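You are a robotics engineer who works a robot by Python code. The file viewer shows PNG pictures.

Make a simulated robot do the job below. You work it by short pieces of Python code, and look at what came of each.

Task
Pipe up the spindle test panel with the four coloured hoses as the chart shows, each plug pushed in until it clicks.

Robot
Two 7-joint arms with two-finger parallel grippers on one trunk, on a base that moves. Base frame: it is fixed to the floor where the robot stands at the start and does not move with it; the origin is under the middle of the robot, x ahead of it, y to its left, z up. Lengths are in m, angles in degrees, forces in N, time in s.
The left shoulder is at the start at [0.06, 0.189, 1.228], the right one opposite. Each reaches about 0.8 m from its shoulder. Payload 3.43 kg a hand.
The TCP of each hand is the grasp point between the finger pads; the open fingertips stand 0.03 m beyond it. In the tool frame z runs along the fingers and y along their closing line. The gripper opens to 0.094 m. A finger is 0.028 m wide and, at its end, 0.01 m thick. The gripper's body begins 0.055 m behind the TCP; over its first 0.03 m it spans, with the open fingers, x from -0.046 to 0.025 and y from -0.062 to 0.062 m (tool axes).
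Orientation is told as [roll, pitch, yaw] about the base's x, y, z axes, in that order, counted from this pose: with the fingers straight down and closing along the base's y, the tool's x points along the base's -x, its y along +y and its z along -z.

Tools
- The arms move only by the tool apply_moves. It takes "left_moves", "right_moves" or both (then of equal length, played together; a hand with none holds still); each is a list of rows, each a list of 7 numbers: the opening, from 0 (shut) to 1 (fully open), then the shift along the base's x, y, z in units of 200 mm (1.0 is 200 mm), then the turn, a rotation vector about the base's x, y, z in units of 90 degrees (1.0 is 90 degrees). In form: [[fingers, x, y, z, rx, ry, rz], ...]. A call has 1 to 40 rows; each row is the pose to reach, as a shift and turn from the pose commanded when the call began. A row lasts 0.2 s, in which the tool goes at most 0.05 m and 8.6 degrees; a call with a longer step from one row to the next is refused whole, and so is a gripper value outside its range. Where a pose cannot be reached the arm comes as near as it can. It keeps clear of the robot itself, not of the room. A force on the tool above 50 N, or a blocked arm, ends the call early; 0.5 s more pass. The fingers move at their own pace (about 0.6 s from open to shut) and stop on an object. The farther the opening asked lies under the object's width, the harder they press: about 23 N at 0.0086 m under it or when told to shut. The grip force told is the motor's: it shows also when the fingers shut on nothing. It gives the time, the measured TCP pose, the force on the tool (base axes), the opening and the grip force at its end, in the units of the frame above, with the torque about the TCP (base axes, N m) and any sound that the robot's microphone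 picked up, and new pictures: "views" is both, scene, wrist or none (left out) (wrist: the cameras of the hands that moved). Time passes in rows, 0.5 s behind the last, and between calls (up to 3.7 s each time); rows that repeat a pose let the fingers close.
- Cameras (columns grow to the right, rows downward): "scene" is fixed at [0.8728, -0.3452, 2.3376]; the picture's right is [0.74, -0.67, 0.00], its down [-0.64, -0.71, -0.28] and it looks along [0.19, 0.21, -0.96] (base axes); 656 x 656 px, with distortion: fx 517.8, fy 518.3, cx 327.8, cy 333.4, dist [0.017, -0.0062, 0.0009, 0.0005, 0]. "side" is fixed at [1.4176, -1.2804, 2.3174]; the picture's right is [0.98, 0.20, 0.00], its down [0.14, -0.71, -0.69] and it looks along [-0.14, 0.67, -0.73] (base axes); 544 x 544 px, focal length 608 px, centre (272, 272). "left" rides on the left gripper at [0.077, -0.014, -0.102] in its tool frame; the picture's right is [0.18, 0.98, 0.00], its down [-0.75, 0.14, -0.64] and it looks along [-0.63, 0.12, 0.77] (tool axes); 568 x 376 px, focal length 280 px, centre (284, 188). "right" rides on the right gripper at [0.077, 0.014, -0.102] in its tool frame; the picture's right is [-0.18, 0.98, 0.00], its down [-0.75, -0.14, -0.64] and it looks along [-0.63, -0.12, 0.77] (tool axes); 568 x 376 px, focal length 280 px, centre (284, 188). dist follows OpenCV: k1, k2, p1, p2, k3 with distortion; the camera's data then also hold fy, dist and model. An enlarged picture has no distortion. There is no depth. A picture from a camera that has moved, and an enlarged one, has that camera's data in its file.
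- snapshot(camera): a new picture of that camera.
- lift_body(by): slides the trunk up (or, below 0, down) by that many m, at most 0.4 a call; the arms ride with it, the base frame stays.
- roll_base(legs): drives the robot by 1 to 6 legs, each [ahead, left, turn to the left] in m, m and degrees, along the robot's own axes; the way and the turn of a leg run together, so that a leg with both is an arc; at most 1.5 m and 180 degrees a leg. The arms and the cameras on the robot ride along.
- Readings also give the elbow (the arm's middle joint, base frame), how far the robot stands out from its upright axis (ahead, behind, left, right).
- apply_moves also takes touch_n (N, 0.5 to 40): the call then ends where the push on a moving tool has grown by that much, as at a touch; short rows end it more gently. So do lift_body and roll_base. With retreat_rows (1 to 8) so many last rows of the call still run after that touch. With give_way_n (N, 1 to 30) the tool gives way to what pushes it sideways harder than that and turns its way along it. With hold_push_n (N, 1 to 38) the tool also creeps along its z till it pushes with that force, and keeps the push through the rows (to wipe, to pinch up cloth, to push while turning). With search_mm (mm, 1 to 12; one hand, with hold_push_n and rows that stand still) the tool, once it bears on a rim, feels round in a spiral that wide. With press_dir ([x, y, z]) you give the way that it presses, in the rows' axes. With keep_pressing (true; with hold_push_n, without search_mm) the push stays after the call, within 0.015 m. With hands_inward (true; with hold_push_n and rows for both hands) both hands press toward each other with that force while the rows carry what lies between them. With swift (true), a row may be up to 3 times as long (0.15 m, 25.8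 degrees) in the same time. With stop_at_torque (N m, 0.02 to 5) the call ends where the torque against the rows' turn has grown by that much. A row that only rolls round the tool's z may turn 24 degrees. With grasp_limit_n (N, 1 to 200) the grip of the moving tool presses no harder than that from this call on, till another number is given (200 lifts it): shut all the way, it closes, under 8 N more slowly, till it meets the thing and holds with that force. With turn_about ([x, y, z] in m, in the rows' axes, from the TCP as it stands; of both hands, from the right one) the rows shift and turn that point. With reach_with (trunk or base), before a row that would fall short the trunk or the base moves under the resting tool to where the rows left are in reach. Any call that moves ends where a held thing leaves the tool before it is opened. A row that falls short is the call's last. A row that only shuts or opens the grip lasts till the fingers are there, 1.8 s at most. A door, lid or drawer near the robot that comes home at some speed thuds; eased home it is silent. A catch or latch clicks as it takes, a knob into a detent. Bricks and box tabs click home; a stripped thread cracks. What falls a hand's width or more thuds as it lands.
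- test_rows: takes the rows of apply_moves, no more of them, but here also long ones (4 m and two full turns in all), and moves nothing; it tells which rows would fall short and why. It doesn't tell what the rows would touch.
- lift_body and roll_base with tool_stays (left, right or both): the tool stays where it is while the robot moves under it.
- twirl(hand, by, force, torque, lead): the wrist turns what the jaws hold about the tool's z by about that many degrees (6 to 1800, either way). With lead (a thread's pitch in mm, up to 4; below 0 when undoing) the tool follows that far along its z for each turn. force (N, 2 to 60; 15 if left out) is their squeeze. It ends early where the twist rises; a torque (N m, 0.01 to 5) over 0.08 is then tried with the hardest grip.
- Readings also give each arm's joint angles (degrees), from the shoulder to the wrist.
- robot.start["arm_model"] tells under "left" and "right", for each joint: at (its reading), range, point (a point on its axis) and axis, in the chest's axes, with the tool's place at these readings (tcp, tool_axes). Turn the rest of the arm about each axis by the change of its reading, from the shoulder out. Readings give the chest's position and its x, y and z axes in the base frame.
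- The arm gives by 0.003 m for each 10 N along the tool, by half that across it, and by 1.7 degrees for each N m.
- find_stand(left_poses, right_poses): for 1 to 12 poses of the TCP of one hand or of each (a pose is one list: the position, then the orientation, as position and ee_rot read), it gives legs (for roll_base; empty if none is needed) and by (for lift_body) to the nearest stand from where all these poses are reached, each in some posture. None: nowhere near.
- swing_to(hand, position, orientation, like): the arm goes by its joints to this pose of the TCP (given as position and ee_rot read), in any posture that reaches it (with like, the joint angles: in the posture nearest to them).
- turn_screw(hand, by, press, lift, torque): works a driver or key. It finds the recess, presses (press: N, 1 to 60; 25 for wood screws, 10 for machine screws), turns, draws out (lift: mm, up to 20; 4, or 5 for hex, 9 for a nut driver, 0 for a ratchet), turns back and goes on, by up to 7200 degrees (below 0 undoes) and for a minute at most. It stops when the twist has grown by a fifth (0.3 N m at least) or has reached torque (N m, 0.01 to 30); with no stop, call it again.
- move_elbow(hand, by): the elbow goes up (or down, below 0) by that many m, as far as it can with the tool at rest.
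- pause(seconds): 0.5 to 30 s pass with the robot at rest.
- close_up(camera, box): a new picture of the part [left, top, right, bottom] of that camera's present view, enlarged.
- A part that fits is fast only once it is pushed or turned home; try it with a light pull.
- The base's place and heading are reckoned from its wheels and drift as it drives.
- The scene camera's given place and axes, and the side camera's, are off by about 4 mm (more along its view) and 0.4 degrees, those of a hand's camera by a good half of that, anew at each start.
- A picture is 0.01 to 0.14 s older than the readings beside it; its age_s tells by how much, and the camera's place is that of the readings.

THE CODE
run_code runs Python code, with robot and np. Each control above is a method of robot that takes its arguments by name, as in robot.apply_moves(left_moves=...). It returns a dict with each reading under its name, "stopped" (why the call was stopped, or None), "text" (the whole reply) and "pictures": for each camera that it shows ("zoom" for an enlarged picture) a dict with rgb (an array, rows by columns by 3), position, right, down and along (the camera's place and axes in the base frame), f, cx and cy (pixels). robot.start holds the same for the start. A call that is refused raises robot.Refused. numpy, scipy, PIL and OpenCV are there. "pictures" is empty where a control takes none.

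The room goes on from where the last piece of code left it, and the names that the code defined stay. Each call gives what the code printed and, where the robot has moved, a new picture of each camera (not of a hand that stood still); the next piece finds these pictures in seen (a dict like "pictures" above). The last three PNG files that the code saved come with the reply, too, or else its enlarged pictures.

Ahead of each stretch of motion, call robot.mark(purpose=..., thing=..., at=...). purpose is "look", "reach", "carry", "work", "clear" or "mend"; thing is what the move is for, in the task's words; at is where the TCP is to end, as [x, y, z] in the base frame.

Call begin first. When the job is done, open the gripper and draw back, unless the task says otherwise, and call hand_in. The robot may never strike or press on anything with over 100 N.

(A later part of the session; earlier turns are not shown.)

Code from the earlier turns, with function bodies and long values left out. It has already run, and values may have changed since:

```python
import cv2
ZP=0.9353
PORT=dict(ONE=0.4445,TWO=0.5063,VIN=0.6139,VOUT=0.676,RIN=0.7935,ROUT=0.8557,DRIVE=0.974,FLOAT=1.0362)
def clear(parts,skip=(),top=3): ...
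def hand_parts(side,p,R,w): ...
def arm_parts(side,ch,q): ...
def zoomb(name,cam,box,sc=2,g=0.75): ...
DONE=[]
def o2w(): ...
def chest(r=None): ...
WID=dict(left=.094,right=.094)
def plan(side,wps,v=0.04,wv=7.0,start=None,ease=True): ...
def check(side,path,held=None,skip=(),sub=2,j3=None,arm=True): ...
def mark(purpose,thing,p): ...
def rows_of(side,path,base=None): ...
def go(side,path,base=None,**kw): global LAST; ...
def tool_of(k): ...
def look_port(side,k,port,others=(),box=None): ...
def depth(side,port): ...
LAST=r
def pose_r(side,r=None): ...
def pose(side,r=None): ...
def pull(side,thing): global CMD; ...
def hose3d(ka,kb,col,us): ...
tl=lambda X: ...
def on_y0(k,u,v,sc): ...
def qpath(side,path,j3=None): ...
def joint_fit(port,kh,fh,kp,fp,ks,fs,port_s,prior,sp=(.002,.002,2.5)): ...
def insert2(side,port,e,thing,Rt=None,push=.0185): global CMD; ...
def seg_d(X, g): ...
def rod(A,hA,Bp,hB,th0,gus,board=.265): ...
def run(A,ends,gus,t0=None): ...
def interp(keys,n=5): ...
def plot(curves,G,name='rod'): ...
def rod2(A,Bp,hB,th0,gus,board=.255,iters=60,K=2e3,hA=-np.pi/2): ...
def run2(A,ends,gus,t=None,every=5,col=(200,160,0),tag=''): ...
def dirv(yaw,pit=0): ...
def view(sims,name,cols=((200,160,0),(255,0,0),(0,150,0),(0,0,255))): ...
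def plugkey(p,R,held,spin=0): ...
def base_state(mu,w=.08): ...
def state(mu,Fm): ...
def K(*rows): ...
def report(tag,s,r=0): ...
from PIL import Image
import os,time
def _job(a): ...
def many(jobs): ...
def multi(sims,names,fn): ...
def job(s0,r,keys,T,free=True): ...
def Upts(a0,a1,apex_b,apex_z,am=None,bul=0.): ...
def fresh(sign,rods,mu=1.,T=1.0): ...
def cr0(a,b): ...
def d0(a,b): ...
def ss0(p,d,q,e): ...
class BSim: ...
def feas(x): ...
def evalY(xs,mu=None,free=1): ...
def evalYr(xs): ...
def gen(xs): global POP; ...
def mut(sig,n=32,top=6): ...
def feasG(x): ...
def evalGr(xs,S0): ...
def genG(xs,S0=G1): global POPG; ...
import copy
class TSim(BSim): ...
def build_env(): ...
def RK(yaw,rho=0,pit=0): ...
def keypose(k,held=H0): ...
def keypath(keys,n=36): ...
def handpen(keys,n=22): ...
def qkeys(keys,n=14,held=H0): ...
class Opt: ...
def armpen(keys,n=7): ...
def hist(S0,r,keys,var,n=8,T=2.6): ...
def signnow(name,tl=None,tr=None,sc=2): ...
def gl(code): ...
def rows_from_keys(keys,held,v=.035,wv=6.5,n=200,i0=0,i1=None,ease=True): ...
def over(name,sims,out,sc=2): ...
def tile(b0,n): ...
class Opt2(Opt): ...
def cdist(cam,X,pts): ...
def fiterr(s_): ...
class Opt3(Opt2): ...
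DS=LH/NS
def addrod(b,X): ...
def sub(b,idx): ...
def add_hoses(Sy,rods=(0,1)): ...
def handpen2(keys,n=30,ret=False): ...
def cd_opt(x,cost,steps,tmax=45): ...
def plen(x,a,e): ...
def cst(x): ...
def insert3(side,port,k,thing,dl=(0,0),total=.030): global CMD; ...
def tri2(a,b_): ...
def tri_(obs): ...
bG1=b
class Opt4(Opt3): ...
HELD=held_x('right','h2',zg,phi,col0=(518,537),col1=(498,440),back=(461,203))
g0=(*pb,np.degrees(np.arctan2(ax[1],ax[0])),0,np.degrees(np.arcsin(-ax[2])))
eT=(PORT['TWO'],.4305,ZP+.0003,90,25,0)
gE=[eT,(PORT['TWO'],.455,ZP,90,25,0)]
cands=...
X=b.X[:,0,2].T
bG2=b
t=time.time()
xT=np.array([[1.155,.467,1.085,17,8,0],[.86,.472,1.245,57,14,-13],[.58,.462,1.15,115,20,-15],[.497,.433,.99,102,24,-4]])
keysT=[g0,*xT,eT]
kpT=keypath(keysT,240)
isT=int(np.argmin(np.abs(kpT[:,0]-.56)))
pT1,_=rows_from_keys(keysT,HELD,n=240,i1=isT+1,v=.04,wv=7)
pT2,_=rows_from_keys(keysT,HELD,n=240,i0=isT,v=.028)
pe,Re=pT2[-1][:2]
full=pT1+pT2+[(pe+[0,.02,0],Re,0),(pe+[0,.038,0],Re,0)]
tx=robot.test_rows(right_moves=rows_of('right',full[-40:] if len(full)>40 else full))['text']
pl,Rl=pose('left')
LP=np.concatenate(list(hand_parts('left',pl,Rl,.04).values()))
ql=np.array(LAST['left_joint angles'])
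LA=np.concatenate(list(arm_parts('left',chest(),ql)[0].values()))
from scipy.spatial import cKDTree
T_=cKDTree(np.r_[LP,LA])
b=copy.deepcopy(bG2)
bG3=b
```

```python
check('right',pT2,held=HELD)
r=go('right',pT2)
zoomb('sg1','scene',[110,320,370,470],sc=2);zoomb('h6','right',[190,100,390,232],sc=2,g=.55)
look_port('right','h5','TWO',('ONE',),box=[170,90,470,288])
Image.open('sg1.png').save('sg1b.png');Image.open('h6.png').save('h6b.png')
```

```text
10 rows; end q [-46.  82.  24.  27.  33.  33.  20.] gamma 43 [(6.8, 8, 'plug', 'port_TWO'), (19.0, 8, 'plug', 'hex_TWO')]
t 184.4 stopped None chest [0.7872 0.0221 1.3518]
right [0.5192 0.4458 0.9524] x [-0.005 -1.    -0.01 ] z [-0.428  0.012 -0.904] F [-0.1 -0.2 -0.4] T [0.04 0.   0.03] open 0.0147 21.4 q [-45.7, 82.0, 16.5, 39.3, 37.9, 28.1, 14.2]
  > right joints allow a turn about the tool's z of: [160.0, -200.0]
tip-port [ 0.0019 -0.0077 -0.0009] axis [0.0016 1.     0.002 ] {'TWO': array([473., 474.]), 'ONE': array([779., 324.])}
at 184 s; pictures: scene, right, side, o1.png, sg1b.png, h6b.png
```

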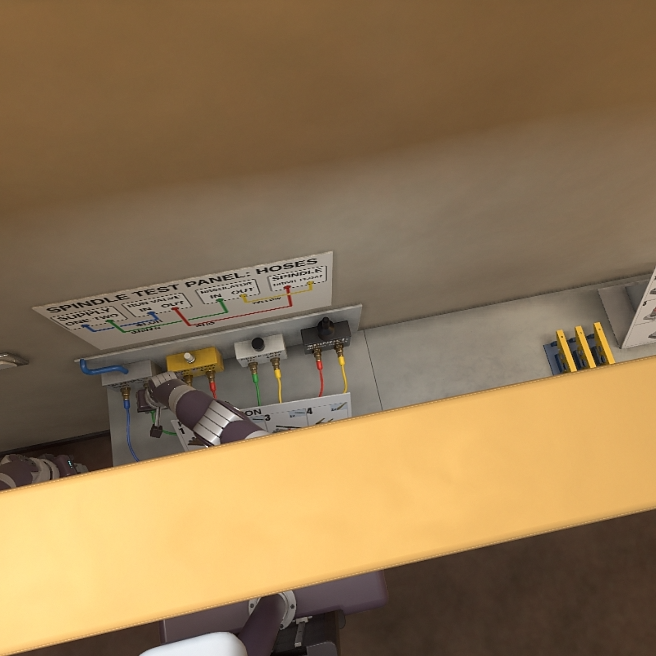

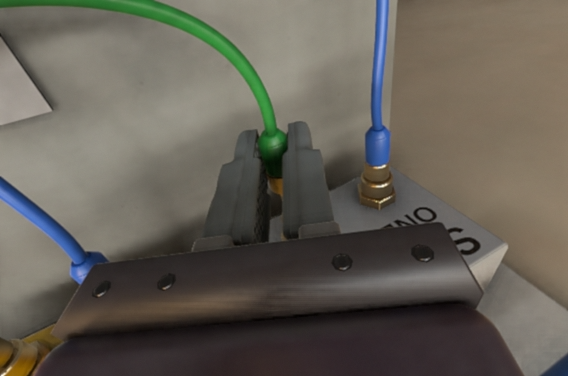

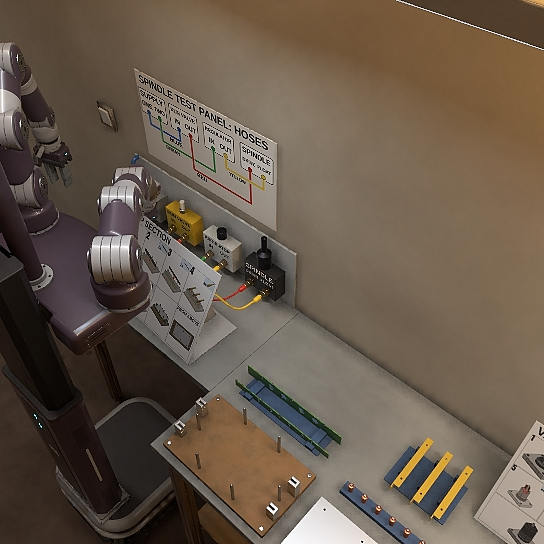

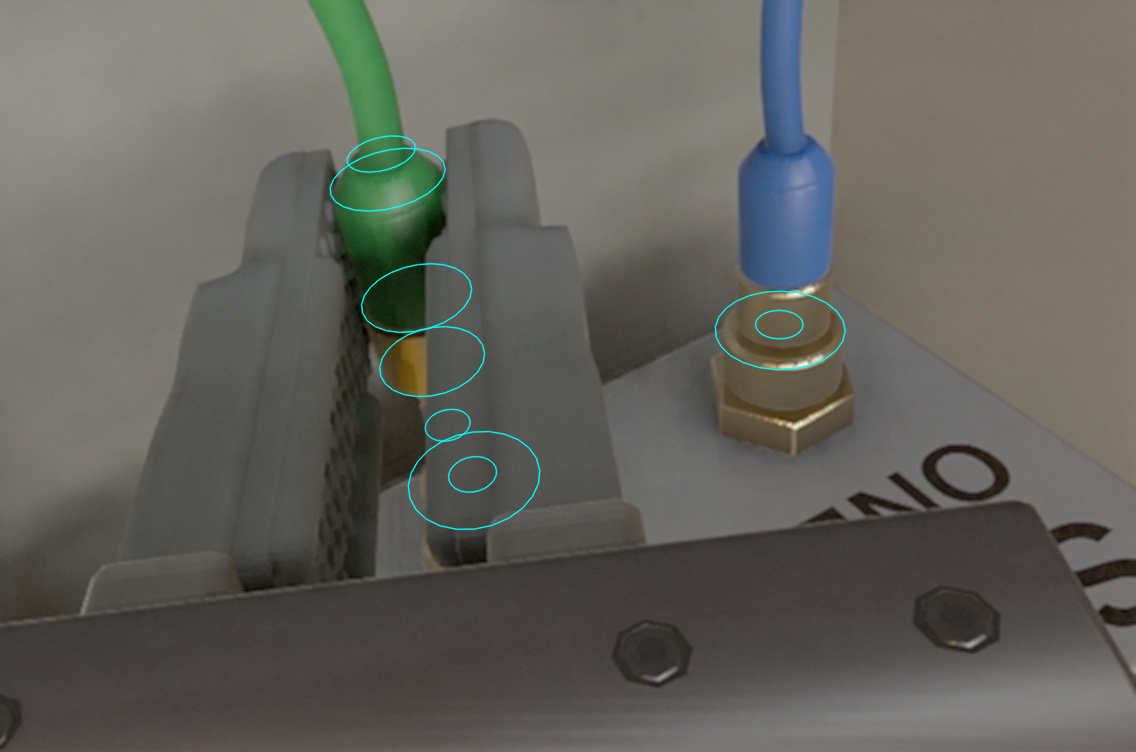

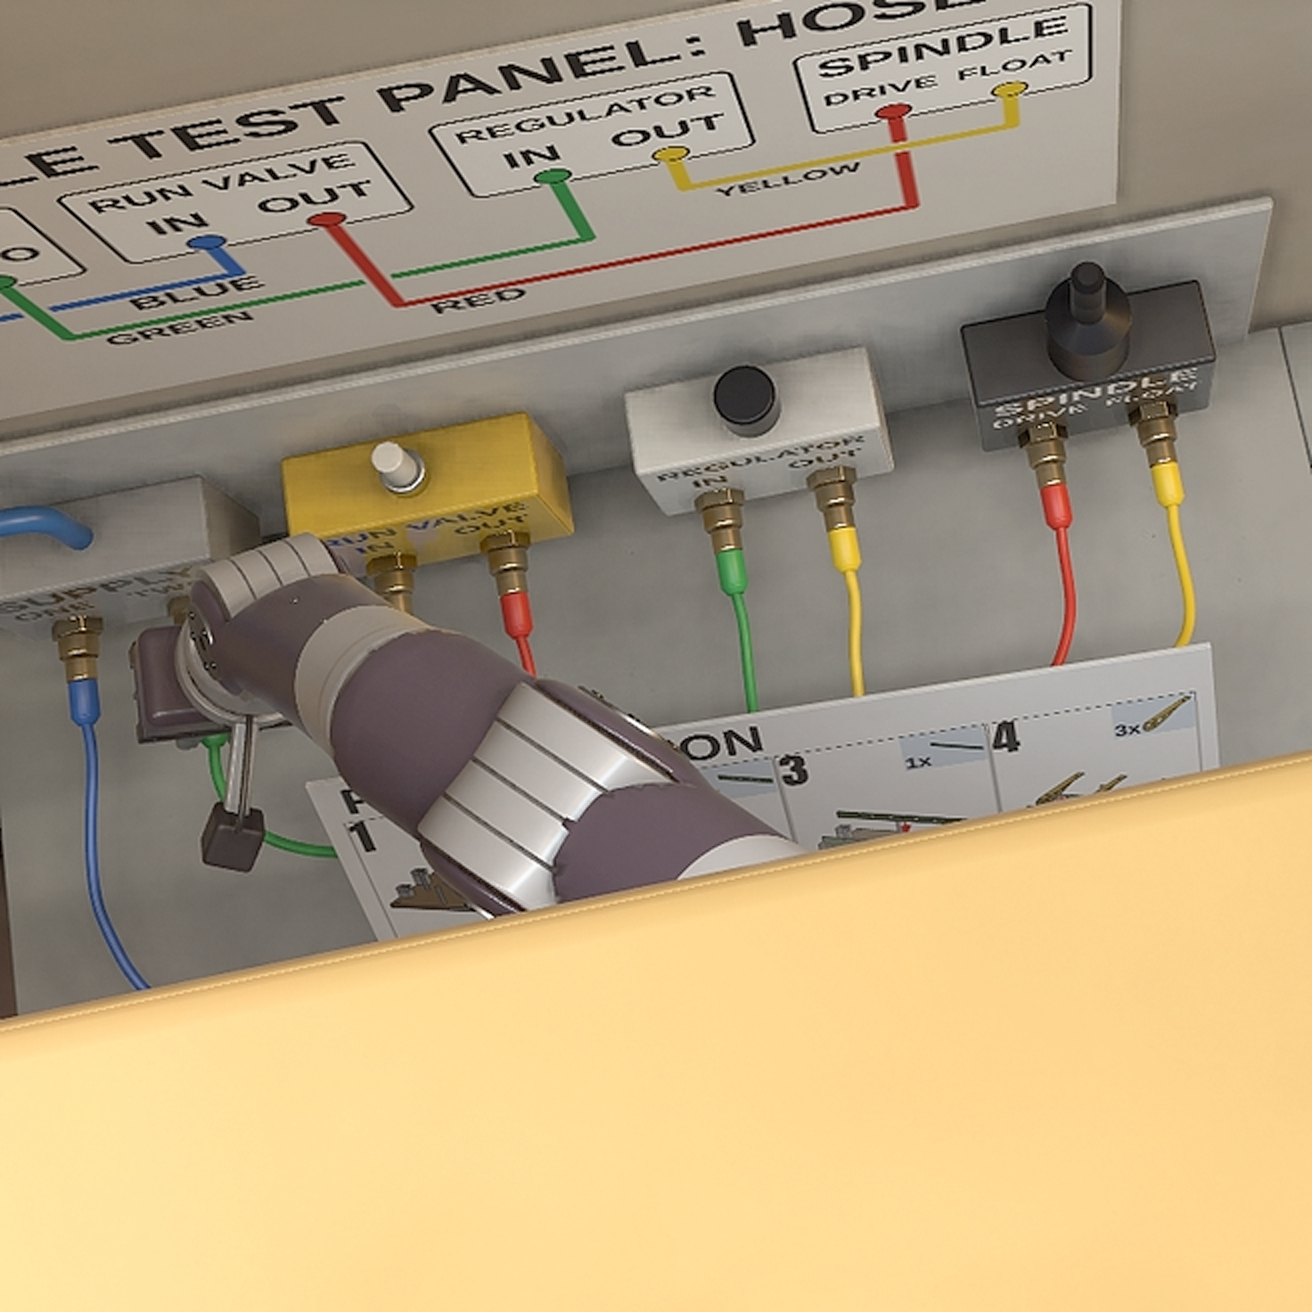

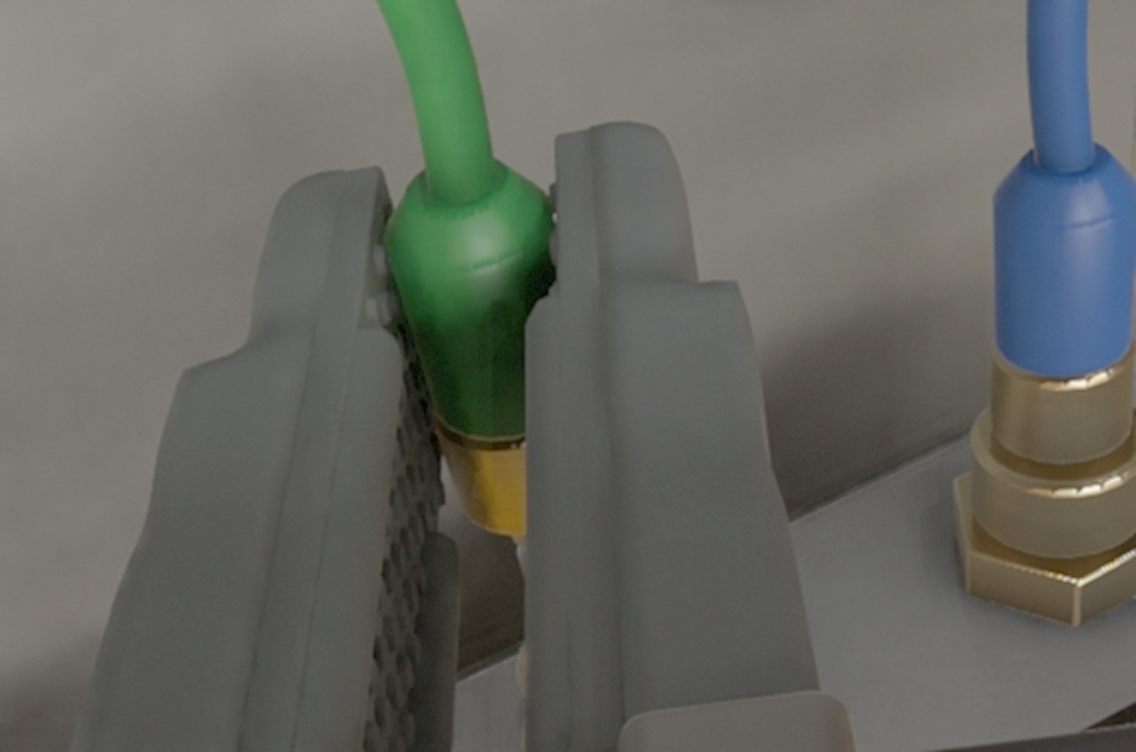

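```python
print(tool_of('h5')[0],pose_r('right')[0])
r=insert3('right','TWO','h5','green hose plug into SUPPLY TWO',dl=(-.0004,.0003),total=.031)
zoomb('h6','right',[190,100,390,232],sc=2,g=.55)
```

```text
[0.519  0.446  0.9522] [0.5195 0.4457 0.9526]
t 185.7 stopped None chest [0.7861 0.0211 1.3529]
right [0.5165 0.4607 0.9548] x [-0.002 -1.    -0.005] z [-0.425  0.005 -0.905] F [-0.4 -4.9 -0.5] T [-0.12  0.02  0.06] open 0.0147 20.9 q [-44.6, 87.7, 10.8, 34.9, 33.8, 32.6, 18.2]
  > right joints allow a turn about the tool's z of: [150.0, -200.0]
depth [-0.0007  0.0069  0.0015]
t 188.2 stopped None chest [0.7885 0.0168 1.3515]
right [0.5164 0.4756 0.9521] x [-0.001 -1.    -0.005] z [-0.424  0.005 -0.906] F [  1.3 -18.7   1.9] T [ 0.14  0.01 -0.07] open 0.0146 20.1 q [-43.3, 96.4, 3.1, 27.8, 29.5, 38.5, 22.4]
  > right joints allow a turn about the tool's z of: [150.0, -200.0]
  > heard: snap
depth [-0.0008  0.0219 -0.0012]
at 188 s; pictures: scene, right, left, side, h6.png
```

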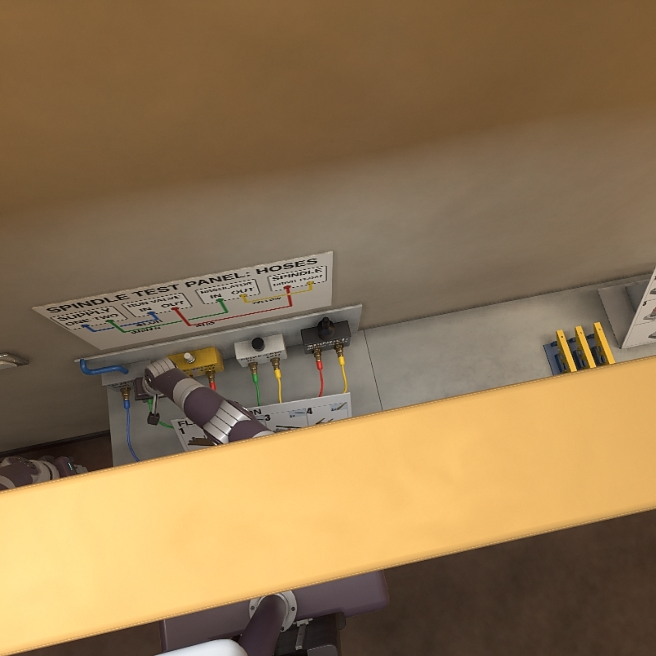

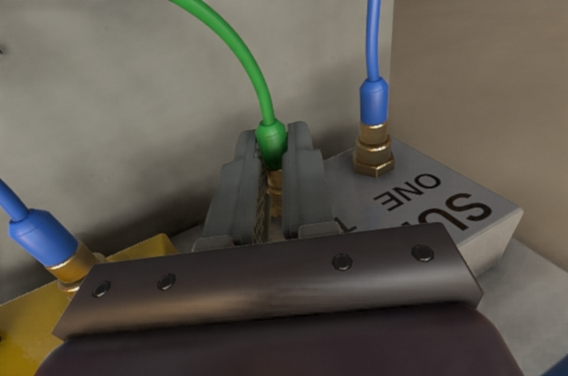

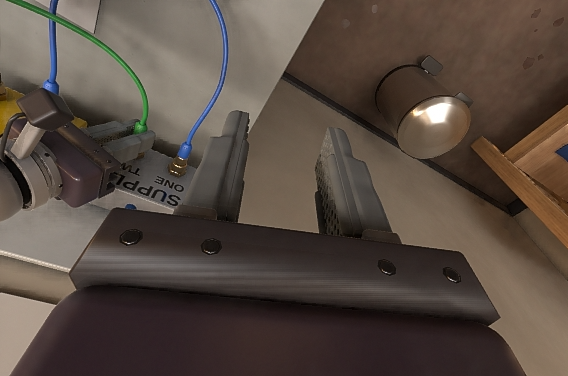

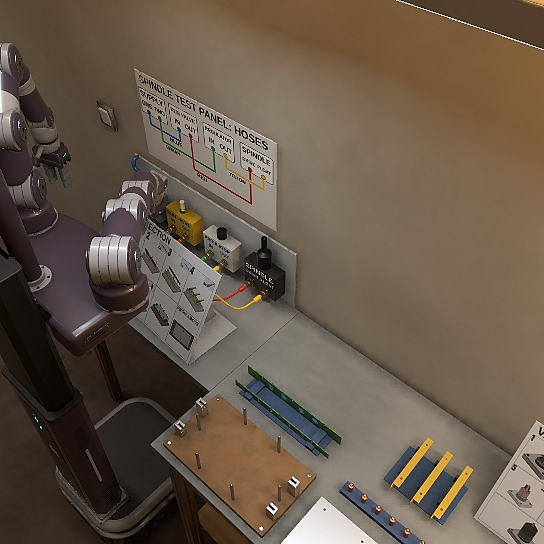

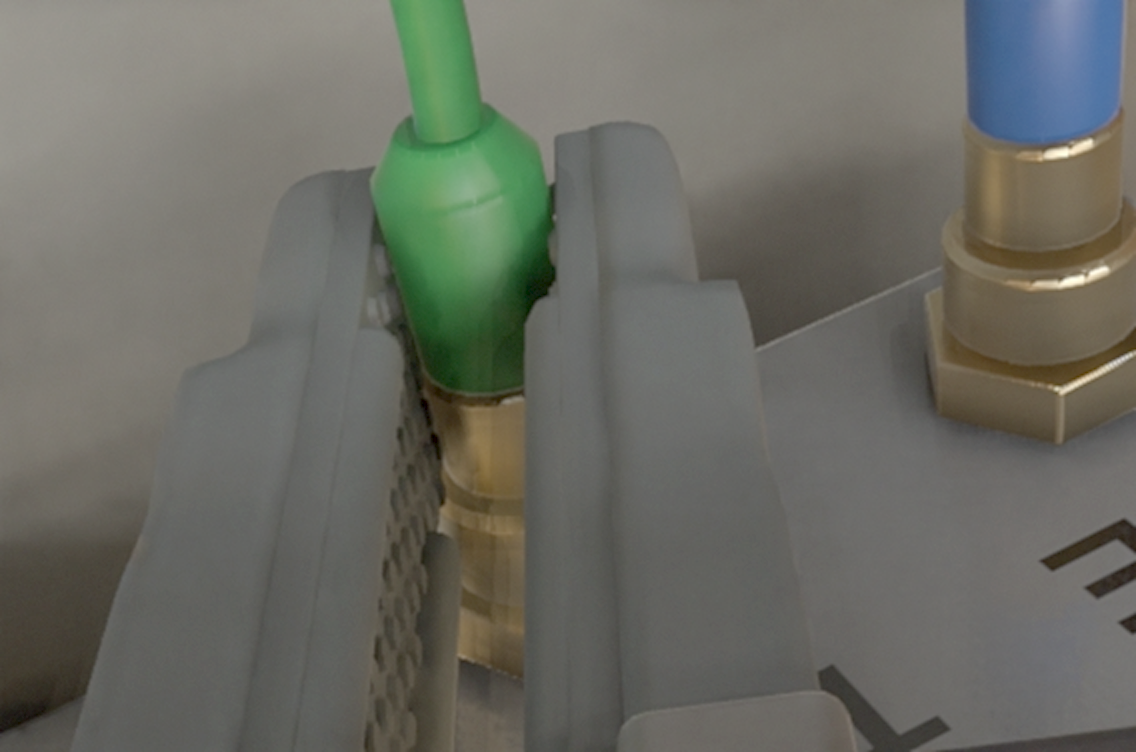

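```python
r=pull('right','green hose plug in SUPPLY TWO (light pull check)')
DONE.append('TWO');build_env()
zoomb('h6','right',[190,100,390,232],sc=2,g=.55)
b=copy.deepcopy(bG3);b.run2(1.,2,[K(*map(tuple,kpT[isT::3]),*gE)]*4);b.run2(.4);add_hoses(b.get(3),(0,1,2))
p0,Rs0=pose('right');up=-Rs0[:,2];WID['right']=.03
wps=[(p0+up*.02+[0,-.006,0],Rs0,.03),([.535,.455,1.02],RK(90,22,0),.035),([.555,.452,1.11],RK(90,18,-5),.05),([.62,.42,1.22],RK(90,12,-12),.06),([.76,.35,1.28],RK(90,5,-18),.06)]
rest=plan('right',wps,start=(p0,Rs0),v=.035);path=[(p0,Rs0,.022),(p0,Rs0,.03)]+rest
check('right',path,skip=(('fing','plug_TWO'),('fing','port_TWO')));qpath('right',path);WID['right']=0
print([clear(hand_parts('right',p,R,w),top=1) for p,R,w in path[2:]])
print(robot.test_rows(right_moves=rows_of('right',path,CMD))['text'])
```

```text
t 189.5 stopped None chest [0.787  0.0249 1.3522]
right [0.5168 0.4738 0.9533] x [-0.012 -1.    -0.016] z [-0.429  0.02  -0.903] F [ 0.6 11.6 -4.5] T [ 0.11 -0.07 -0.06] open 0.0144 20.7 q [-44.1, 89.8, 8.9, 33.0, 32.2, 33.2, 19.5]
  > left_mean force: [0.32, -0.19, 0.16]
  > right_mean force: [6.16, 10.51, -4.18]
  > right joints allow a turn about the tool's z of: [150.0, -200.0]
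moved [ 0.0004 -0.0019  0.0013] mean F [-0.  12.2 -4.2]
17 rows; end q [-44.   4.   9. 126. -21.  25.  61.] gamma 50 [(6.9, 0, 'fing', 'hose2'), (8.4, 0, 'box', 'blk_sup'), (13.8, 0, 'body', 'blk_sup'), (14.0, 0, 'body', 'blk_val'), (14.1, 0, 'fing', 'hex_TWO')]
[[32, 34, 20], [32, 34, 20], [36, 30, 15], [35, 29, 15], [30, 30, 20], [26, 30, 23], [21, 29, 28], [15, 28, 32], [10, 28, 37], [5, 28, 41], [0, 28, 46], [-5, 28, 50], [-10, 27, 53], [-14, 27, 56], [-17, 26, 59], [-20, 26, 61], [-21, 25, 61]]
[[(9.0, 'fing', 'plug_TWO')], [(27.5, 'cam', 'sign')], [(33.9, 'cam', 'sign')], [(45.5, 'cam', 'sign')], [(67.0, 'fing', 'sign')], [(66.2, 'fing', 'sign')], [(64.7, 'fing', 'sign')], [(65.4, 'fing', 'sign')], [(74.0, 'fing', 'sign')], [], [], [], [], [], []]
every row is in reach
at 189 s; pictures: scene, left, side, h6.png
```

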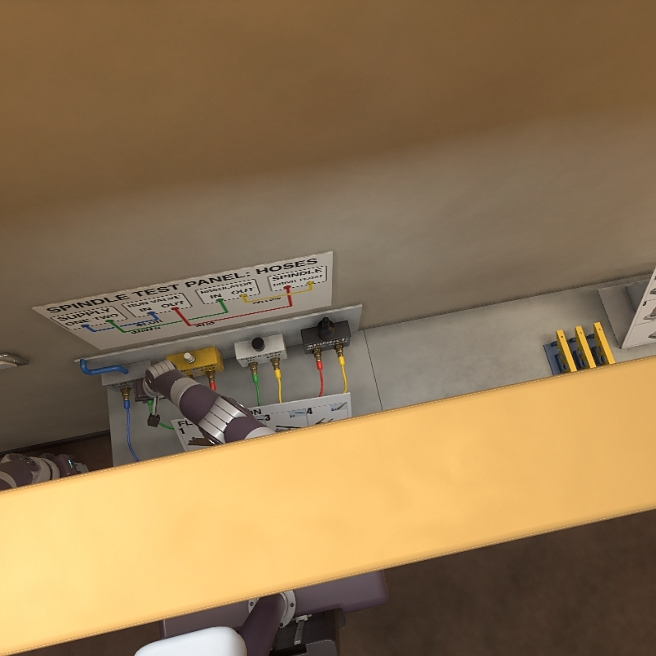

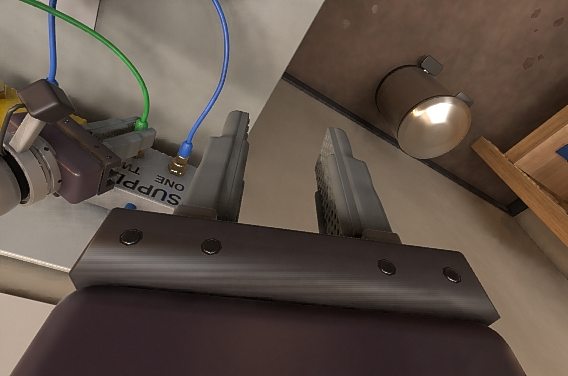

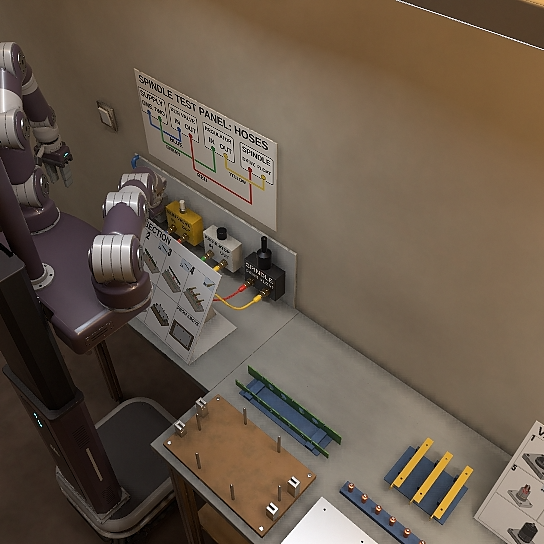

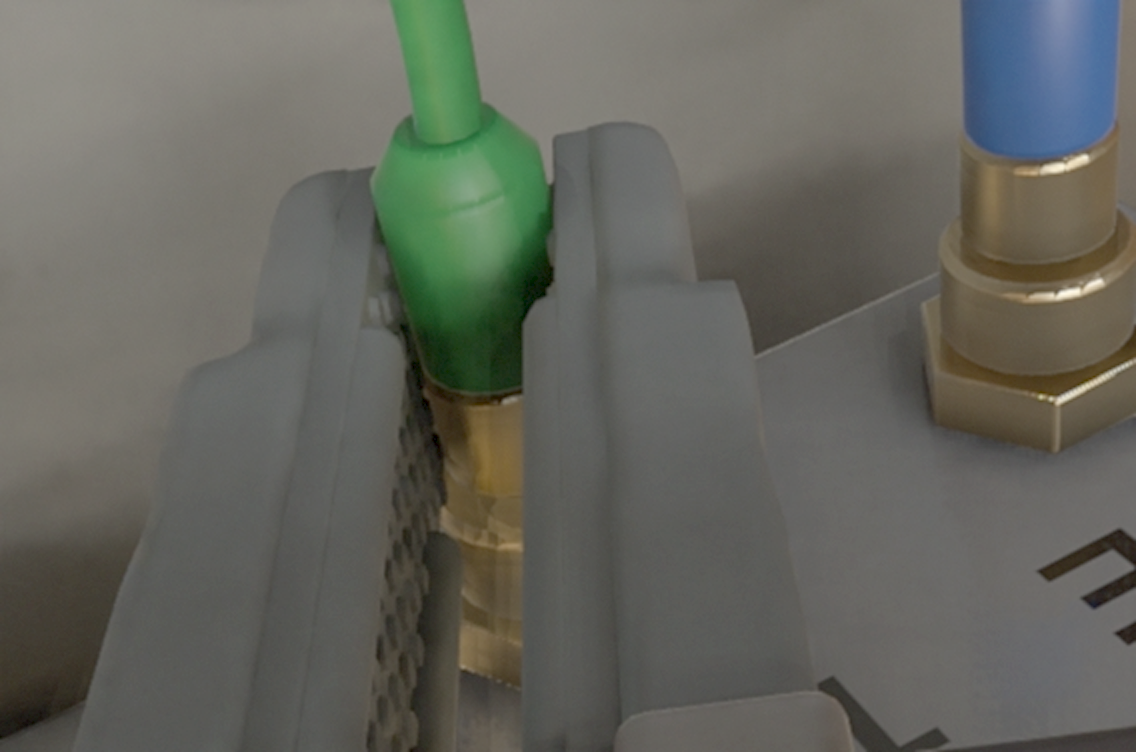

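```python
Pc,Rc_=CMD;mark('work','green hose plug in SUPPLY TWO (press home)',p0+[0,.002,0])
ext=.0105;r=go('right',[(Pc+[0,ext*s_,-.001*s_],Rc_,0) for s_ in(.3,.6,.85,1)],CMD);CMD=(Pc+[0,ext,-.001],Rc_);print(depth('right','TWO'))
zoomb('h6','right',[190,100,390,232],sc=2,g=.55)
```

```text
t 190.5 stopped None chest [0.7872 0.0184 1.3518]
right [0.517  0.4743 0.9543] x [ 0.001 -1.    -0.005] z [-0.425  0.004 -0.905] F [  0.7 -10.4   2.2] T [-0.11 -0.03  0.06] open 0.0144 20.2 q [-43.5, 94.2, 5.0, 29.5, 30.5, 37.2, 21.2]
  > right joints allow a turn about the tool's z of: [150.0, -200.0]
[-0.0003  0.0205  0.001 ]
at 191 s; pictures: scene, side, h6.png
```

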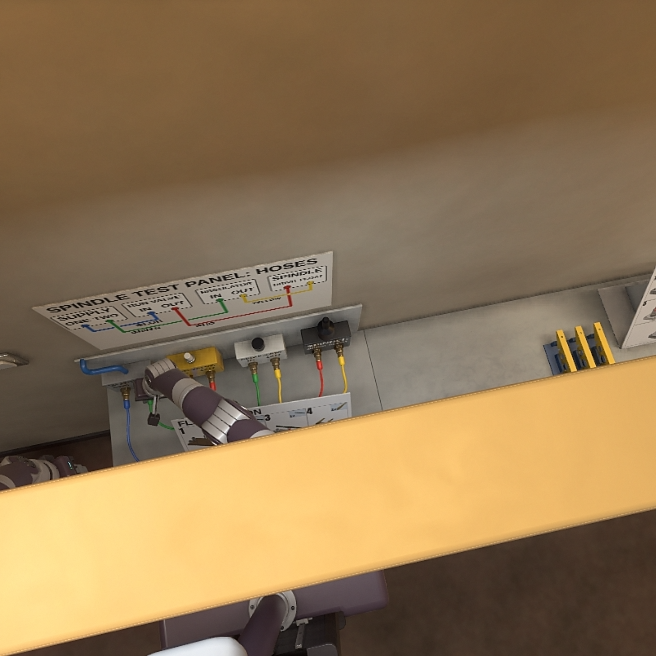

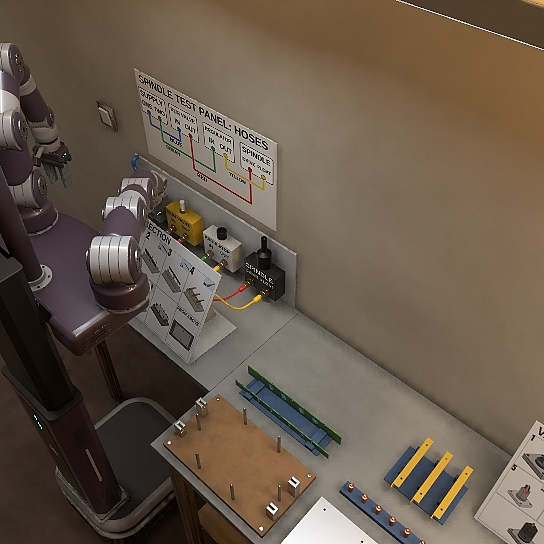

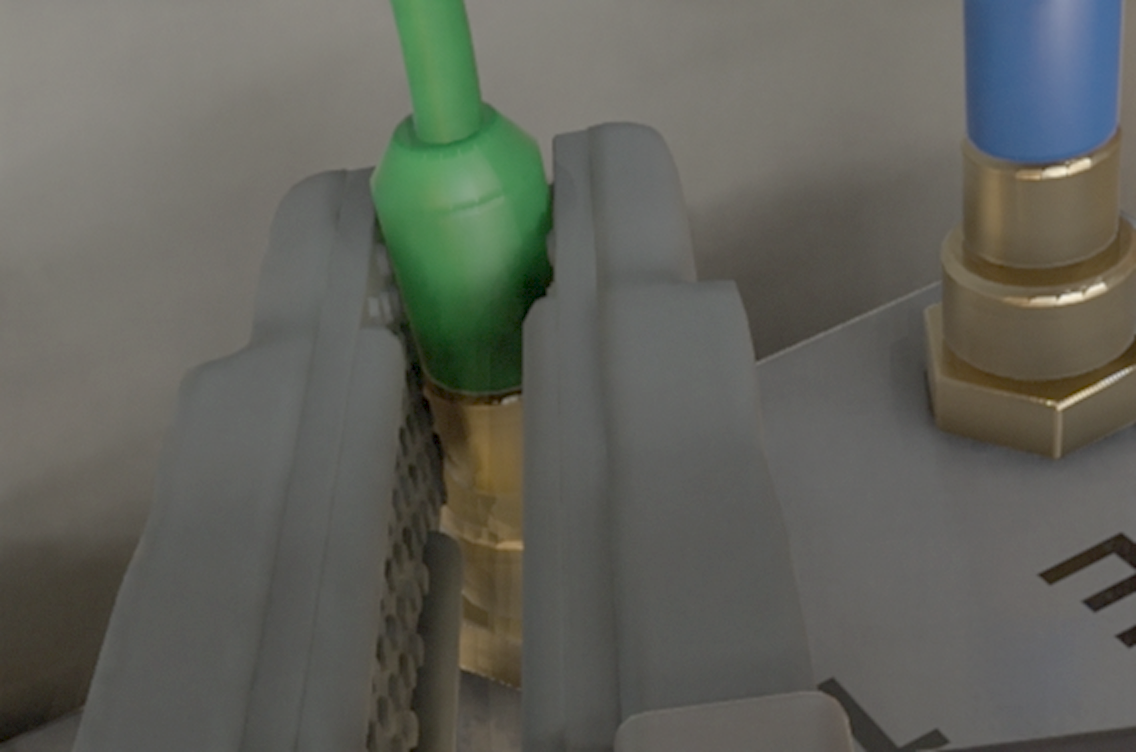

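```python
zoomb('h7','right',[250,150,310,230],sc=2,g=.55);zoomb('l1','left',[105,115,205,190],sc=2,g=.6)
print(LAST['text'][-400:])
```

```text
, 94.2, 5.0, 29.5, 30.5, 37.2, 21.2]
right_elbow: [0.8157, -0.1181, 1.28]
right joints allow a turn about the tool's z of: [150.0, -200.0]
trunk travel left (down, up): [-0.924, 0.066]
robot x, y, heading: [0.6918, -0.3735, 59.6]
stands out: [0.505, 0.252, 0.453, 0.28]
chest position: [0.6891, -0.3745, 1.3518]
chest axes: [[0.5052, 0.863, 0.0008], [-0.863, 0.5052, -0.0015], [-0.0017, 0.0001, 1.0]]
at 191 s; pictures: h7.png, l1.png
```

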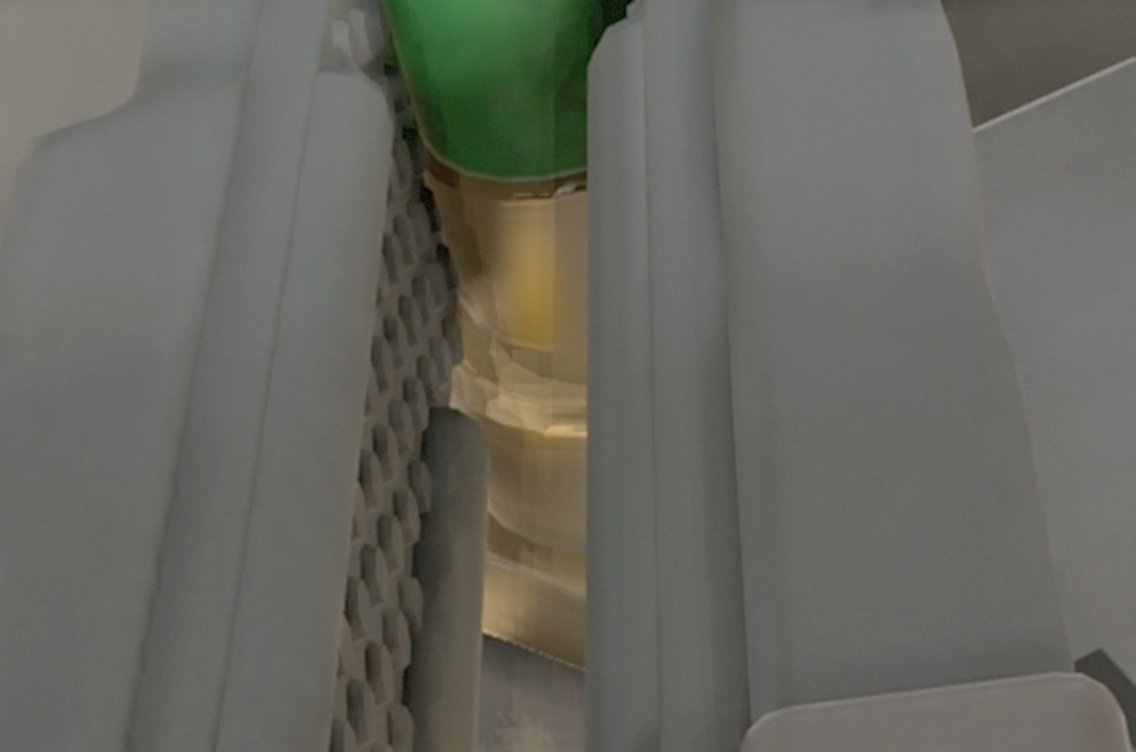

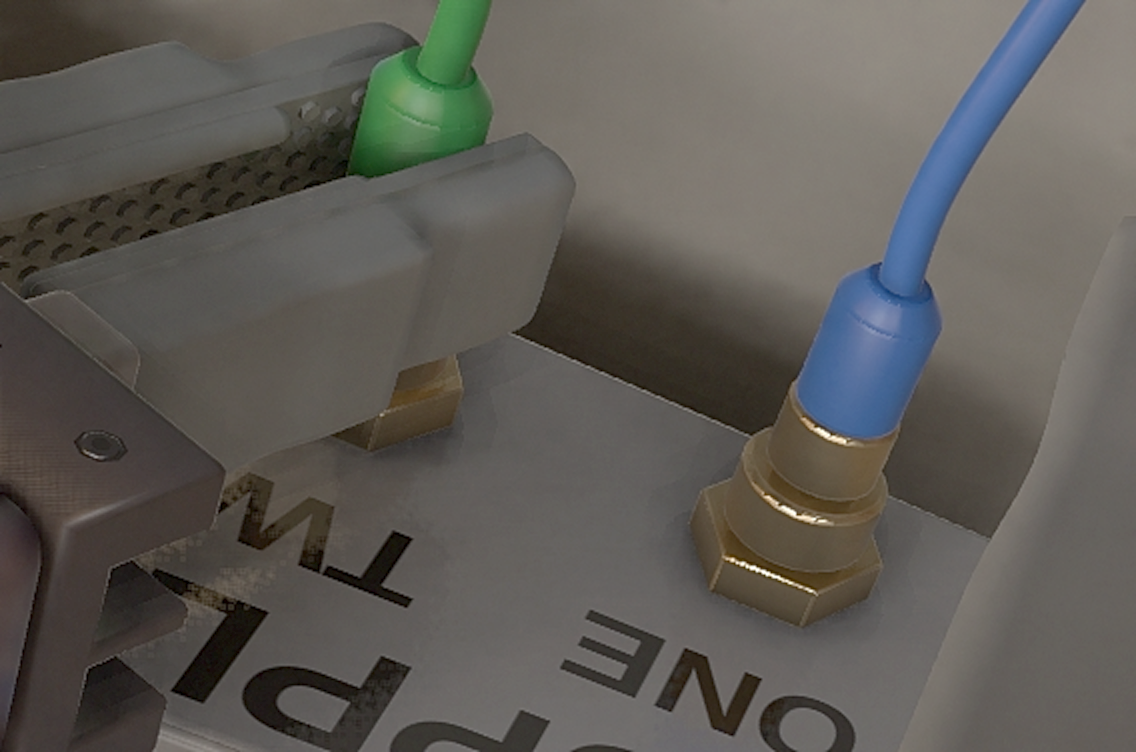

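```python
print(pose('right'))
print(CMD)
print(depth('right','TWO'))
print(LAST['text'] if isinstance(LAST,dict) and 'text' in LAST else LAST)
zoomb('h7','right',[190,100,390,232],sc=2,g=.55)
```

```text
(array([0.517 , 0.4743, 0.9543]), array([[ 0.0009, -0.9054, -0.4246],
       [-1.    , -0.003 ,  0.0044],
       [-0.0053,  0.4246, -0.9054]]))
(array([0.5168, 0.4779, 0.9523]), array([[-0.0119, -0.9033, -0.4288],
       [-0.9998,  0.0037,  0.0198],
       [-0.0163,  0.4289, -0.9032]]))
[-0.0003  0.0205  0.001 ]
time_s: 190.5
left_position: [0.4781, 0.0486, 1.1696]
left_ee_rot: [-0.1, -0.3, 79.5]
left_ft_force: [-0.3, -1.0, -0.2]
left_ft_torque: [0.01, -0.01, 0.01]
left_opening: 0.0404
left_finger_force: 0.0
left_joint angles: [46.4, 6.3, 33.8, 116.3, 0.3, 23.4, -26.9]
left_elbow: [0.5181, -0.0868, 1.6096]
right_position: [0.6872, 0.155, 0.9542]
right_ee_rot: [25.2, -0.3, 59.6]
right_ft_force: [-4.7, -9.3, 2.2]
right_ft_torque: [-0.11, 0.03, 0.06]
right_opening: 0.0144
right_finger_force: 20.2
right_joint angles: [-43.5, 94.2, 5.0, 29.5, 30.5, 37.2, 21.2]
right_elbow: [0.8157, -0.1181, 1.28]
right joints allow a turn about the tool's z of: [150.0, -200.0]
trunk travel left (down, up): [-0.924, 0.066]
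robot x, y, heading: [0.6918, -0.3735, 59.6]
stands out: [0.505, 0.252, 0.453, 0.28]
chest position: [0.6891, -0.3745, 1.3518]
chest axes: [[0.5052, 0.863, 0.0008], [-0.863, 0.5052, -0.0015], [-0.0017, 0.0001, 1.0]]
at 191 s; pictures: h7.png
```

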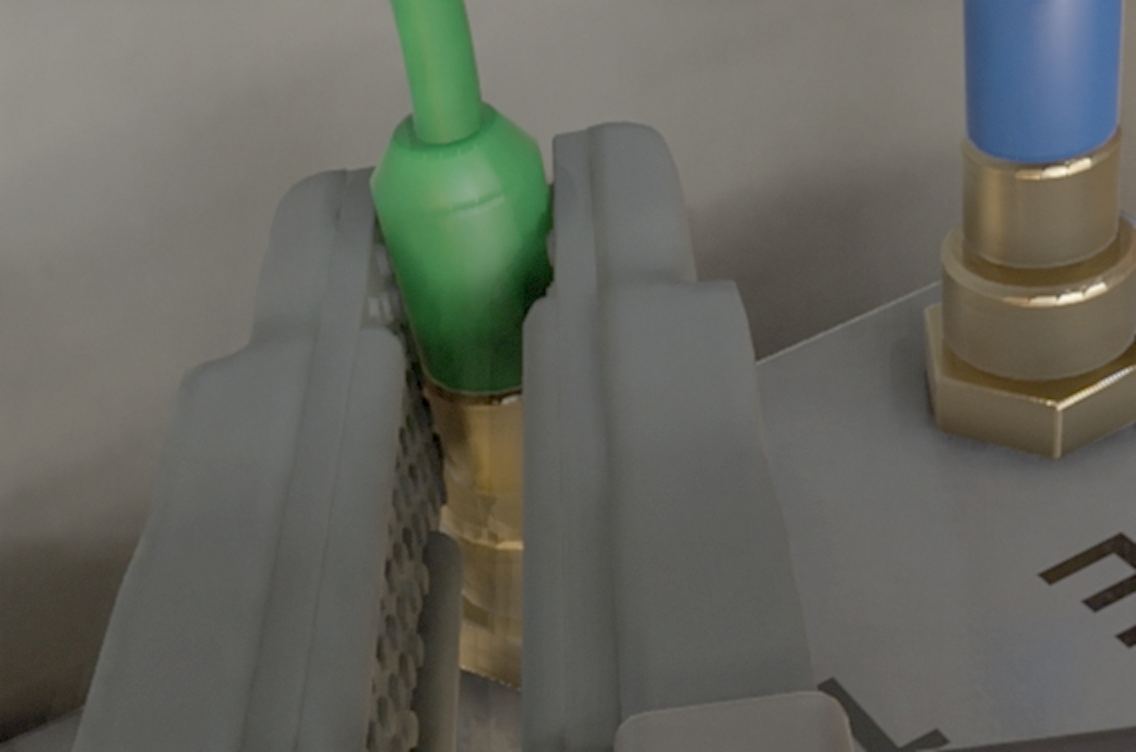

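```python
Pc,Rc_=CMD
ext=.005
mark('mend','green hose plug, pressed home again in SUPPLY TWO',pose('right')[0]+[0,.002,0])
r=go('right',[(Pc+[0,ext*s,0],Rc_,0) for s in (.25,.5,.75,1,1)],CMD,touch_n=12)
CMD=(Pc+[0,ext,0],Rc_)
print(r['text'])
print(depth('right','TWO'), o2w()[0]@r['right_ft_force'])
zoomb('h8','right',[190,100,390,232],sc=2,g=.55)
```

```text
t 191.7 stopped None chest [0.7867 0.0174 1.3526]
right [0.5165 0.4762 0.9537] x [ 0.001 -1.    -0.003] z [-0.425  0.002 -0.905] F [ -0.3 -16.3   3.2] T [-0.14 -0.04  0.11] open 0.0144 20.1 q [-43.2, 96.7, 2.8, 27.5, 29.6, 38.9, 22.2]
  > right joints allow a turn about the tool's z of: [150.0, -200.0]
time_s: 191.7
left_position: [0.4777, 0.048, 1.1714]
left_ee_rot: [-0.1, -0.4, 79.5]
left_ft_force: [-0.2, -0.9, 1.4]
left_ft_torque: [0.0, -0.02, 0.01]
left_opening: 0.0404
left_finger_force: 0.0
left_joint angles: [46.5, 6.3, 33.8, 116.3, 0.4, 23.4, -27.0]
left_elbow: [0.5181, -0.0868, 1.6096]
right_position: [0.6865, 0.1572, 0.954]
right_ee_rot: [25.2, -0.2, 59.6]
right_ft_force: [-8.5, -13.9, 3.2]
right_ft_torque: [-0.14, 0.04, 0.11]
right_opening: 0.0144
right_finger_force: 20.1
right_joint angles: [-43.2, 96.7, 2.8, 27.5, 29.6, 38.9, 22.2]
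right_elbow: [0.8195, -0.1194, 1.2748]
right joints allow a turn about the tool's z of: [150.0, -200.0]
trunk travel left (down, up): [-0.924, 0.066]
robot x, y, heading: [0.692, -0.3733, 59.5]
stands out: [0.508, 0.252, 0.453, 0.279]
chest position: [0.6882, -0.3751, 1.3526]
chest axes: [[0.5054, 0.8629, 0.0019], [-0.8629, 0.5054, -0.0016], [-0.0023, -0.0008, 1.0]]
[-0.0008  0.0224  0.0003] [ -0.301  -16.2902   3.2   ]
at 192 s; pictures: scene, side, h8.png
```

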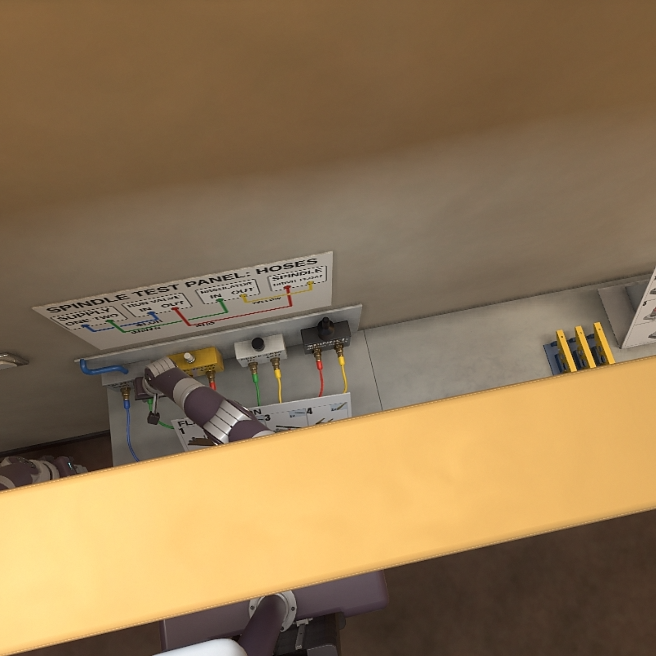

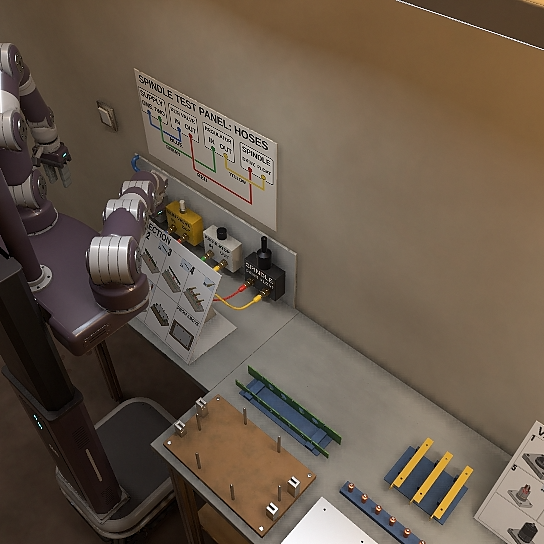

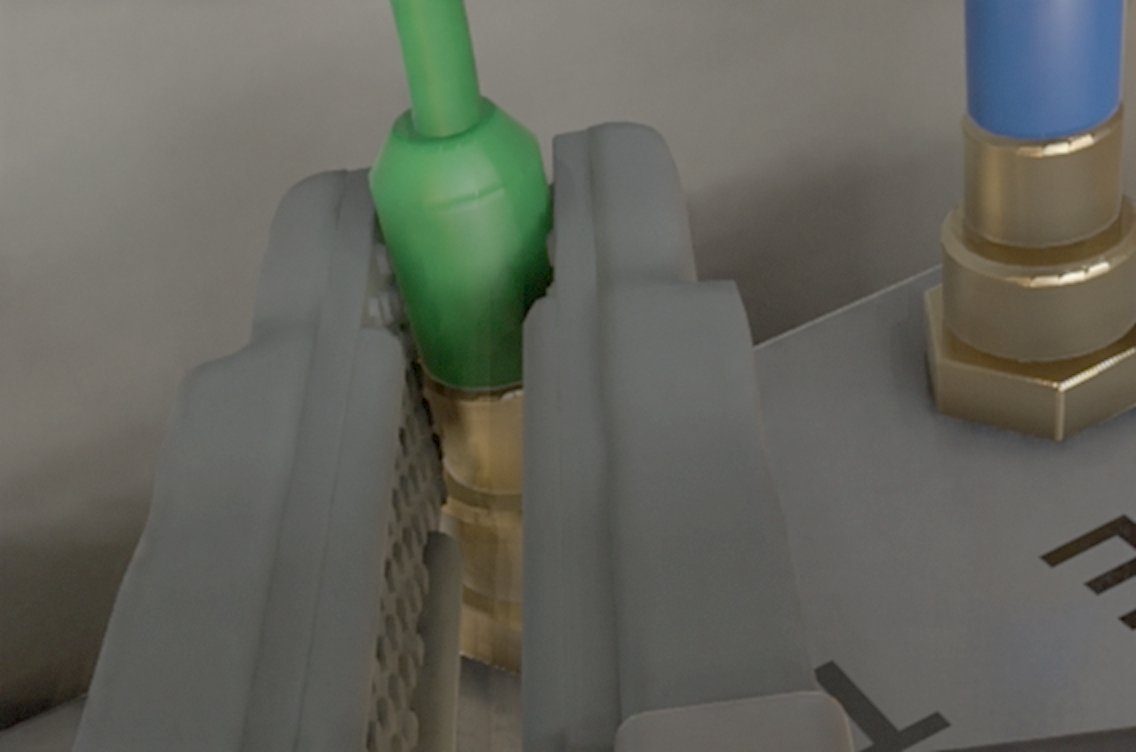

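```python
import os,glob
fs=sorted(glob.glob('*.png'),key=os.path.getmtime)[-25:]
print([(f,Image.open(f).size) for f in fs])
print(os.getcwd())
print([k for k in r.keys()])
```

```text
[('sg0.png', (1312, 1312)), ('o2.png', (1088, 1088)), ('h4.png', (1136, 752)), ('h3.png', (1136, 752)), ('h3o.png', (1136, 752)), ('cmp.png', (1190, 1020)), ('g1.png', (984, 984)), ('g2.png', (1088, 1088)), ('y1.png', (984, 984)), ('sd1o.png', (1088, 1088)), ('h1.png', (1136, 752)), ('h2.png', (1136, 752)), ('y2.png', (816, 816)), ('m1.png', (1300, 1350)), ('sd1.png', (1088, 1088)), ('sg1o.png', (1312, 1312)), ('sg1.png', (1312, 1312)), ('h5.png', (1136, 752)), ('o1.png', (1136, 752)), ('sg1b.png', (1312, 1312)), ('h6b.png', (1136, 752)), ('h6.png', (1136, 752)), ('l1.png', (1136, 752)), ('h7.png', (1136, 752)), ('h8.png', (1136, 752))]
/workdir/runs/start0
['stopped', 'text', 'time_s', 'left_position', 'left_ee_rot', 'left_ft_force', 'left_ft_torque', 'left_opening', 'left_finger_force', 'left_joint angles', 'left_elbow', 'right_position', 'right_ee_rot', 'right_ft_force', 'right_ft_torque', 'right_opening', 'right_finger_force', 'right_joint angles', 'right_elbow', "right joints allow a turn about the tool's z of", 'trunk travel left (down, up)', 'robot x, y, heading', 'stands out', 'chest position', 'chest axes', 'pictures']
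at 192 s; pictures: none, as the robot has not moved
```

```python
ims=[]
for n in ('h6b','h6','h8'):
    im=np.array(Image.open(n+'.png').convert('RGB'))[300:720,390:570]
    im=cv2.resize(im,None,fx=2.4,fy=2.4,interpolation=cv2.INTER_CUBIC)
    im=np.clip((im.astype(float)-50)*2.0,0,255).astype(np.uint8)
    cv2.putText(im,n,(10,30),cv2.FONT_HERSHEY_SIMPLEX,1,(255,0,0),2)
    ims.append(im)
Image.fromarray(np.hstack(ims)).save('cmp2.png')
```

```text
at 192 s; pictures: cmp2.png
```

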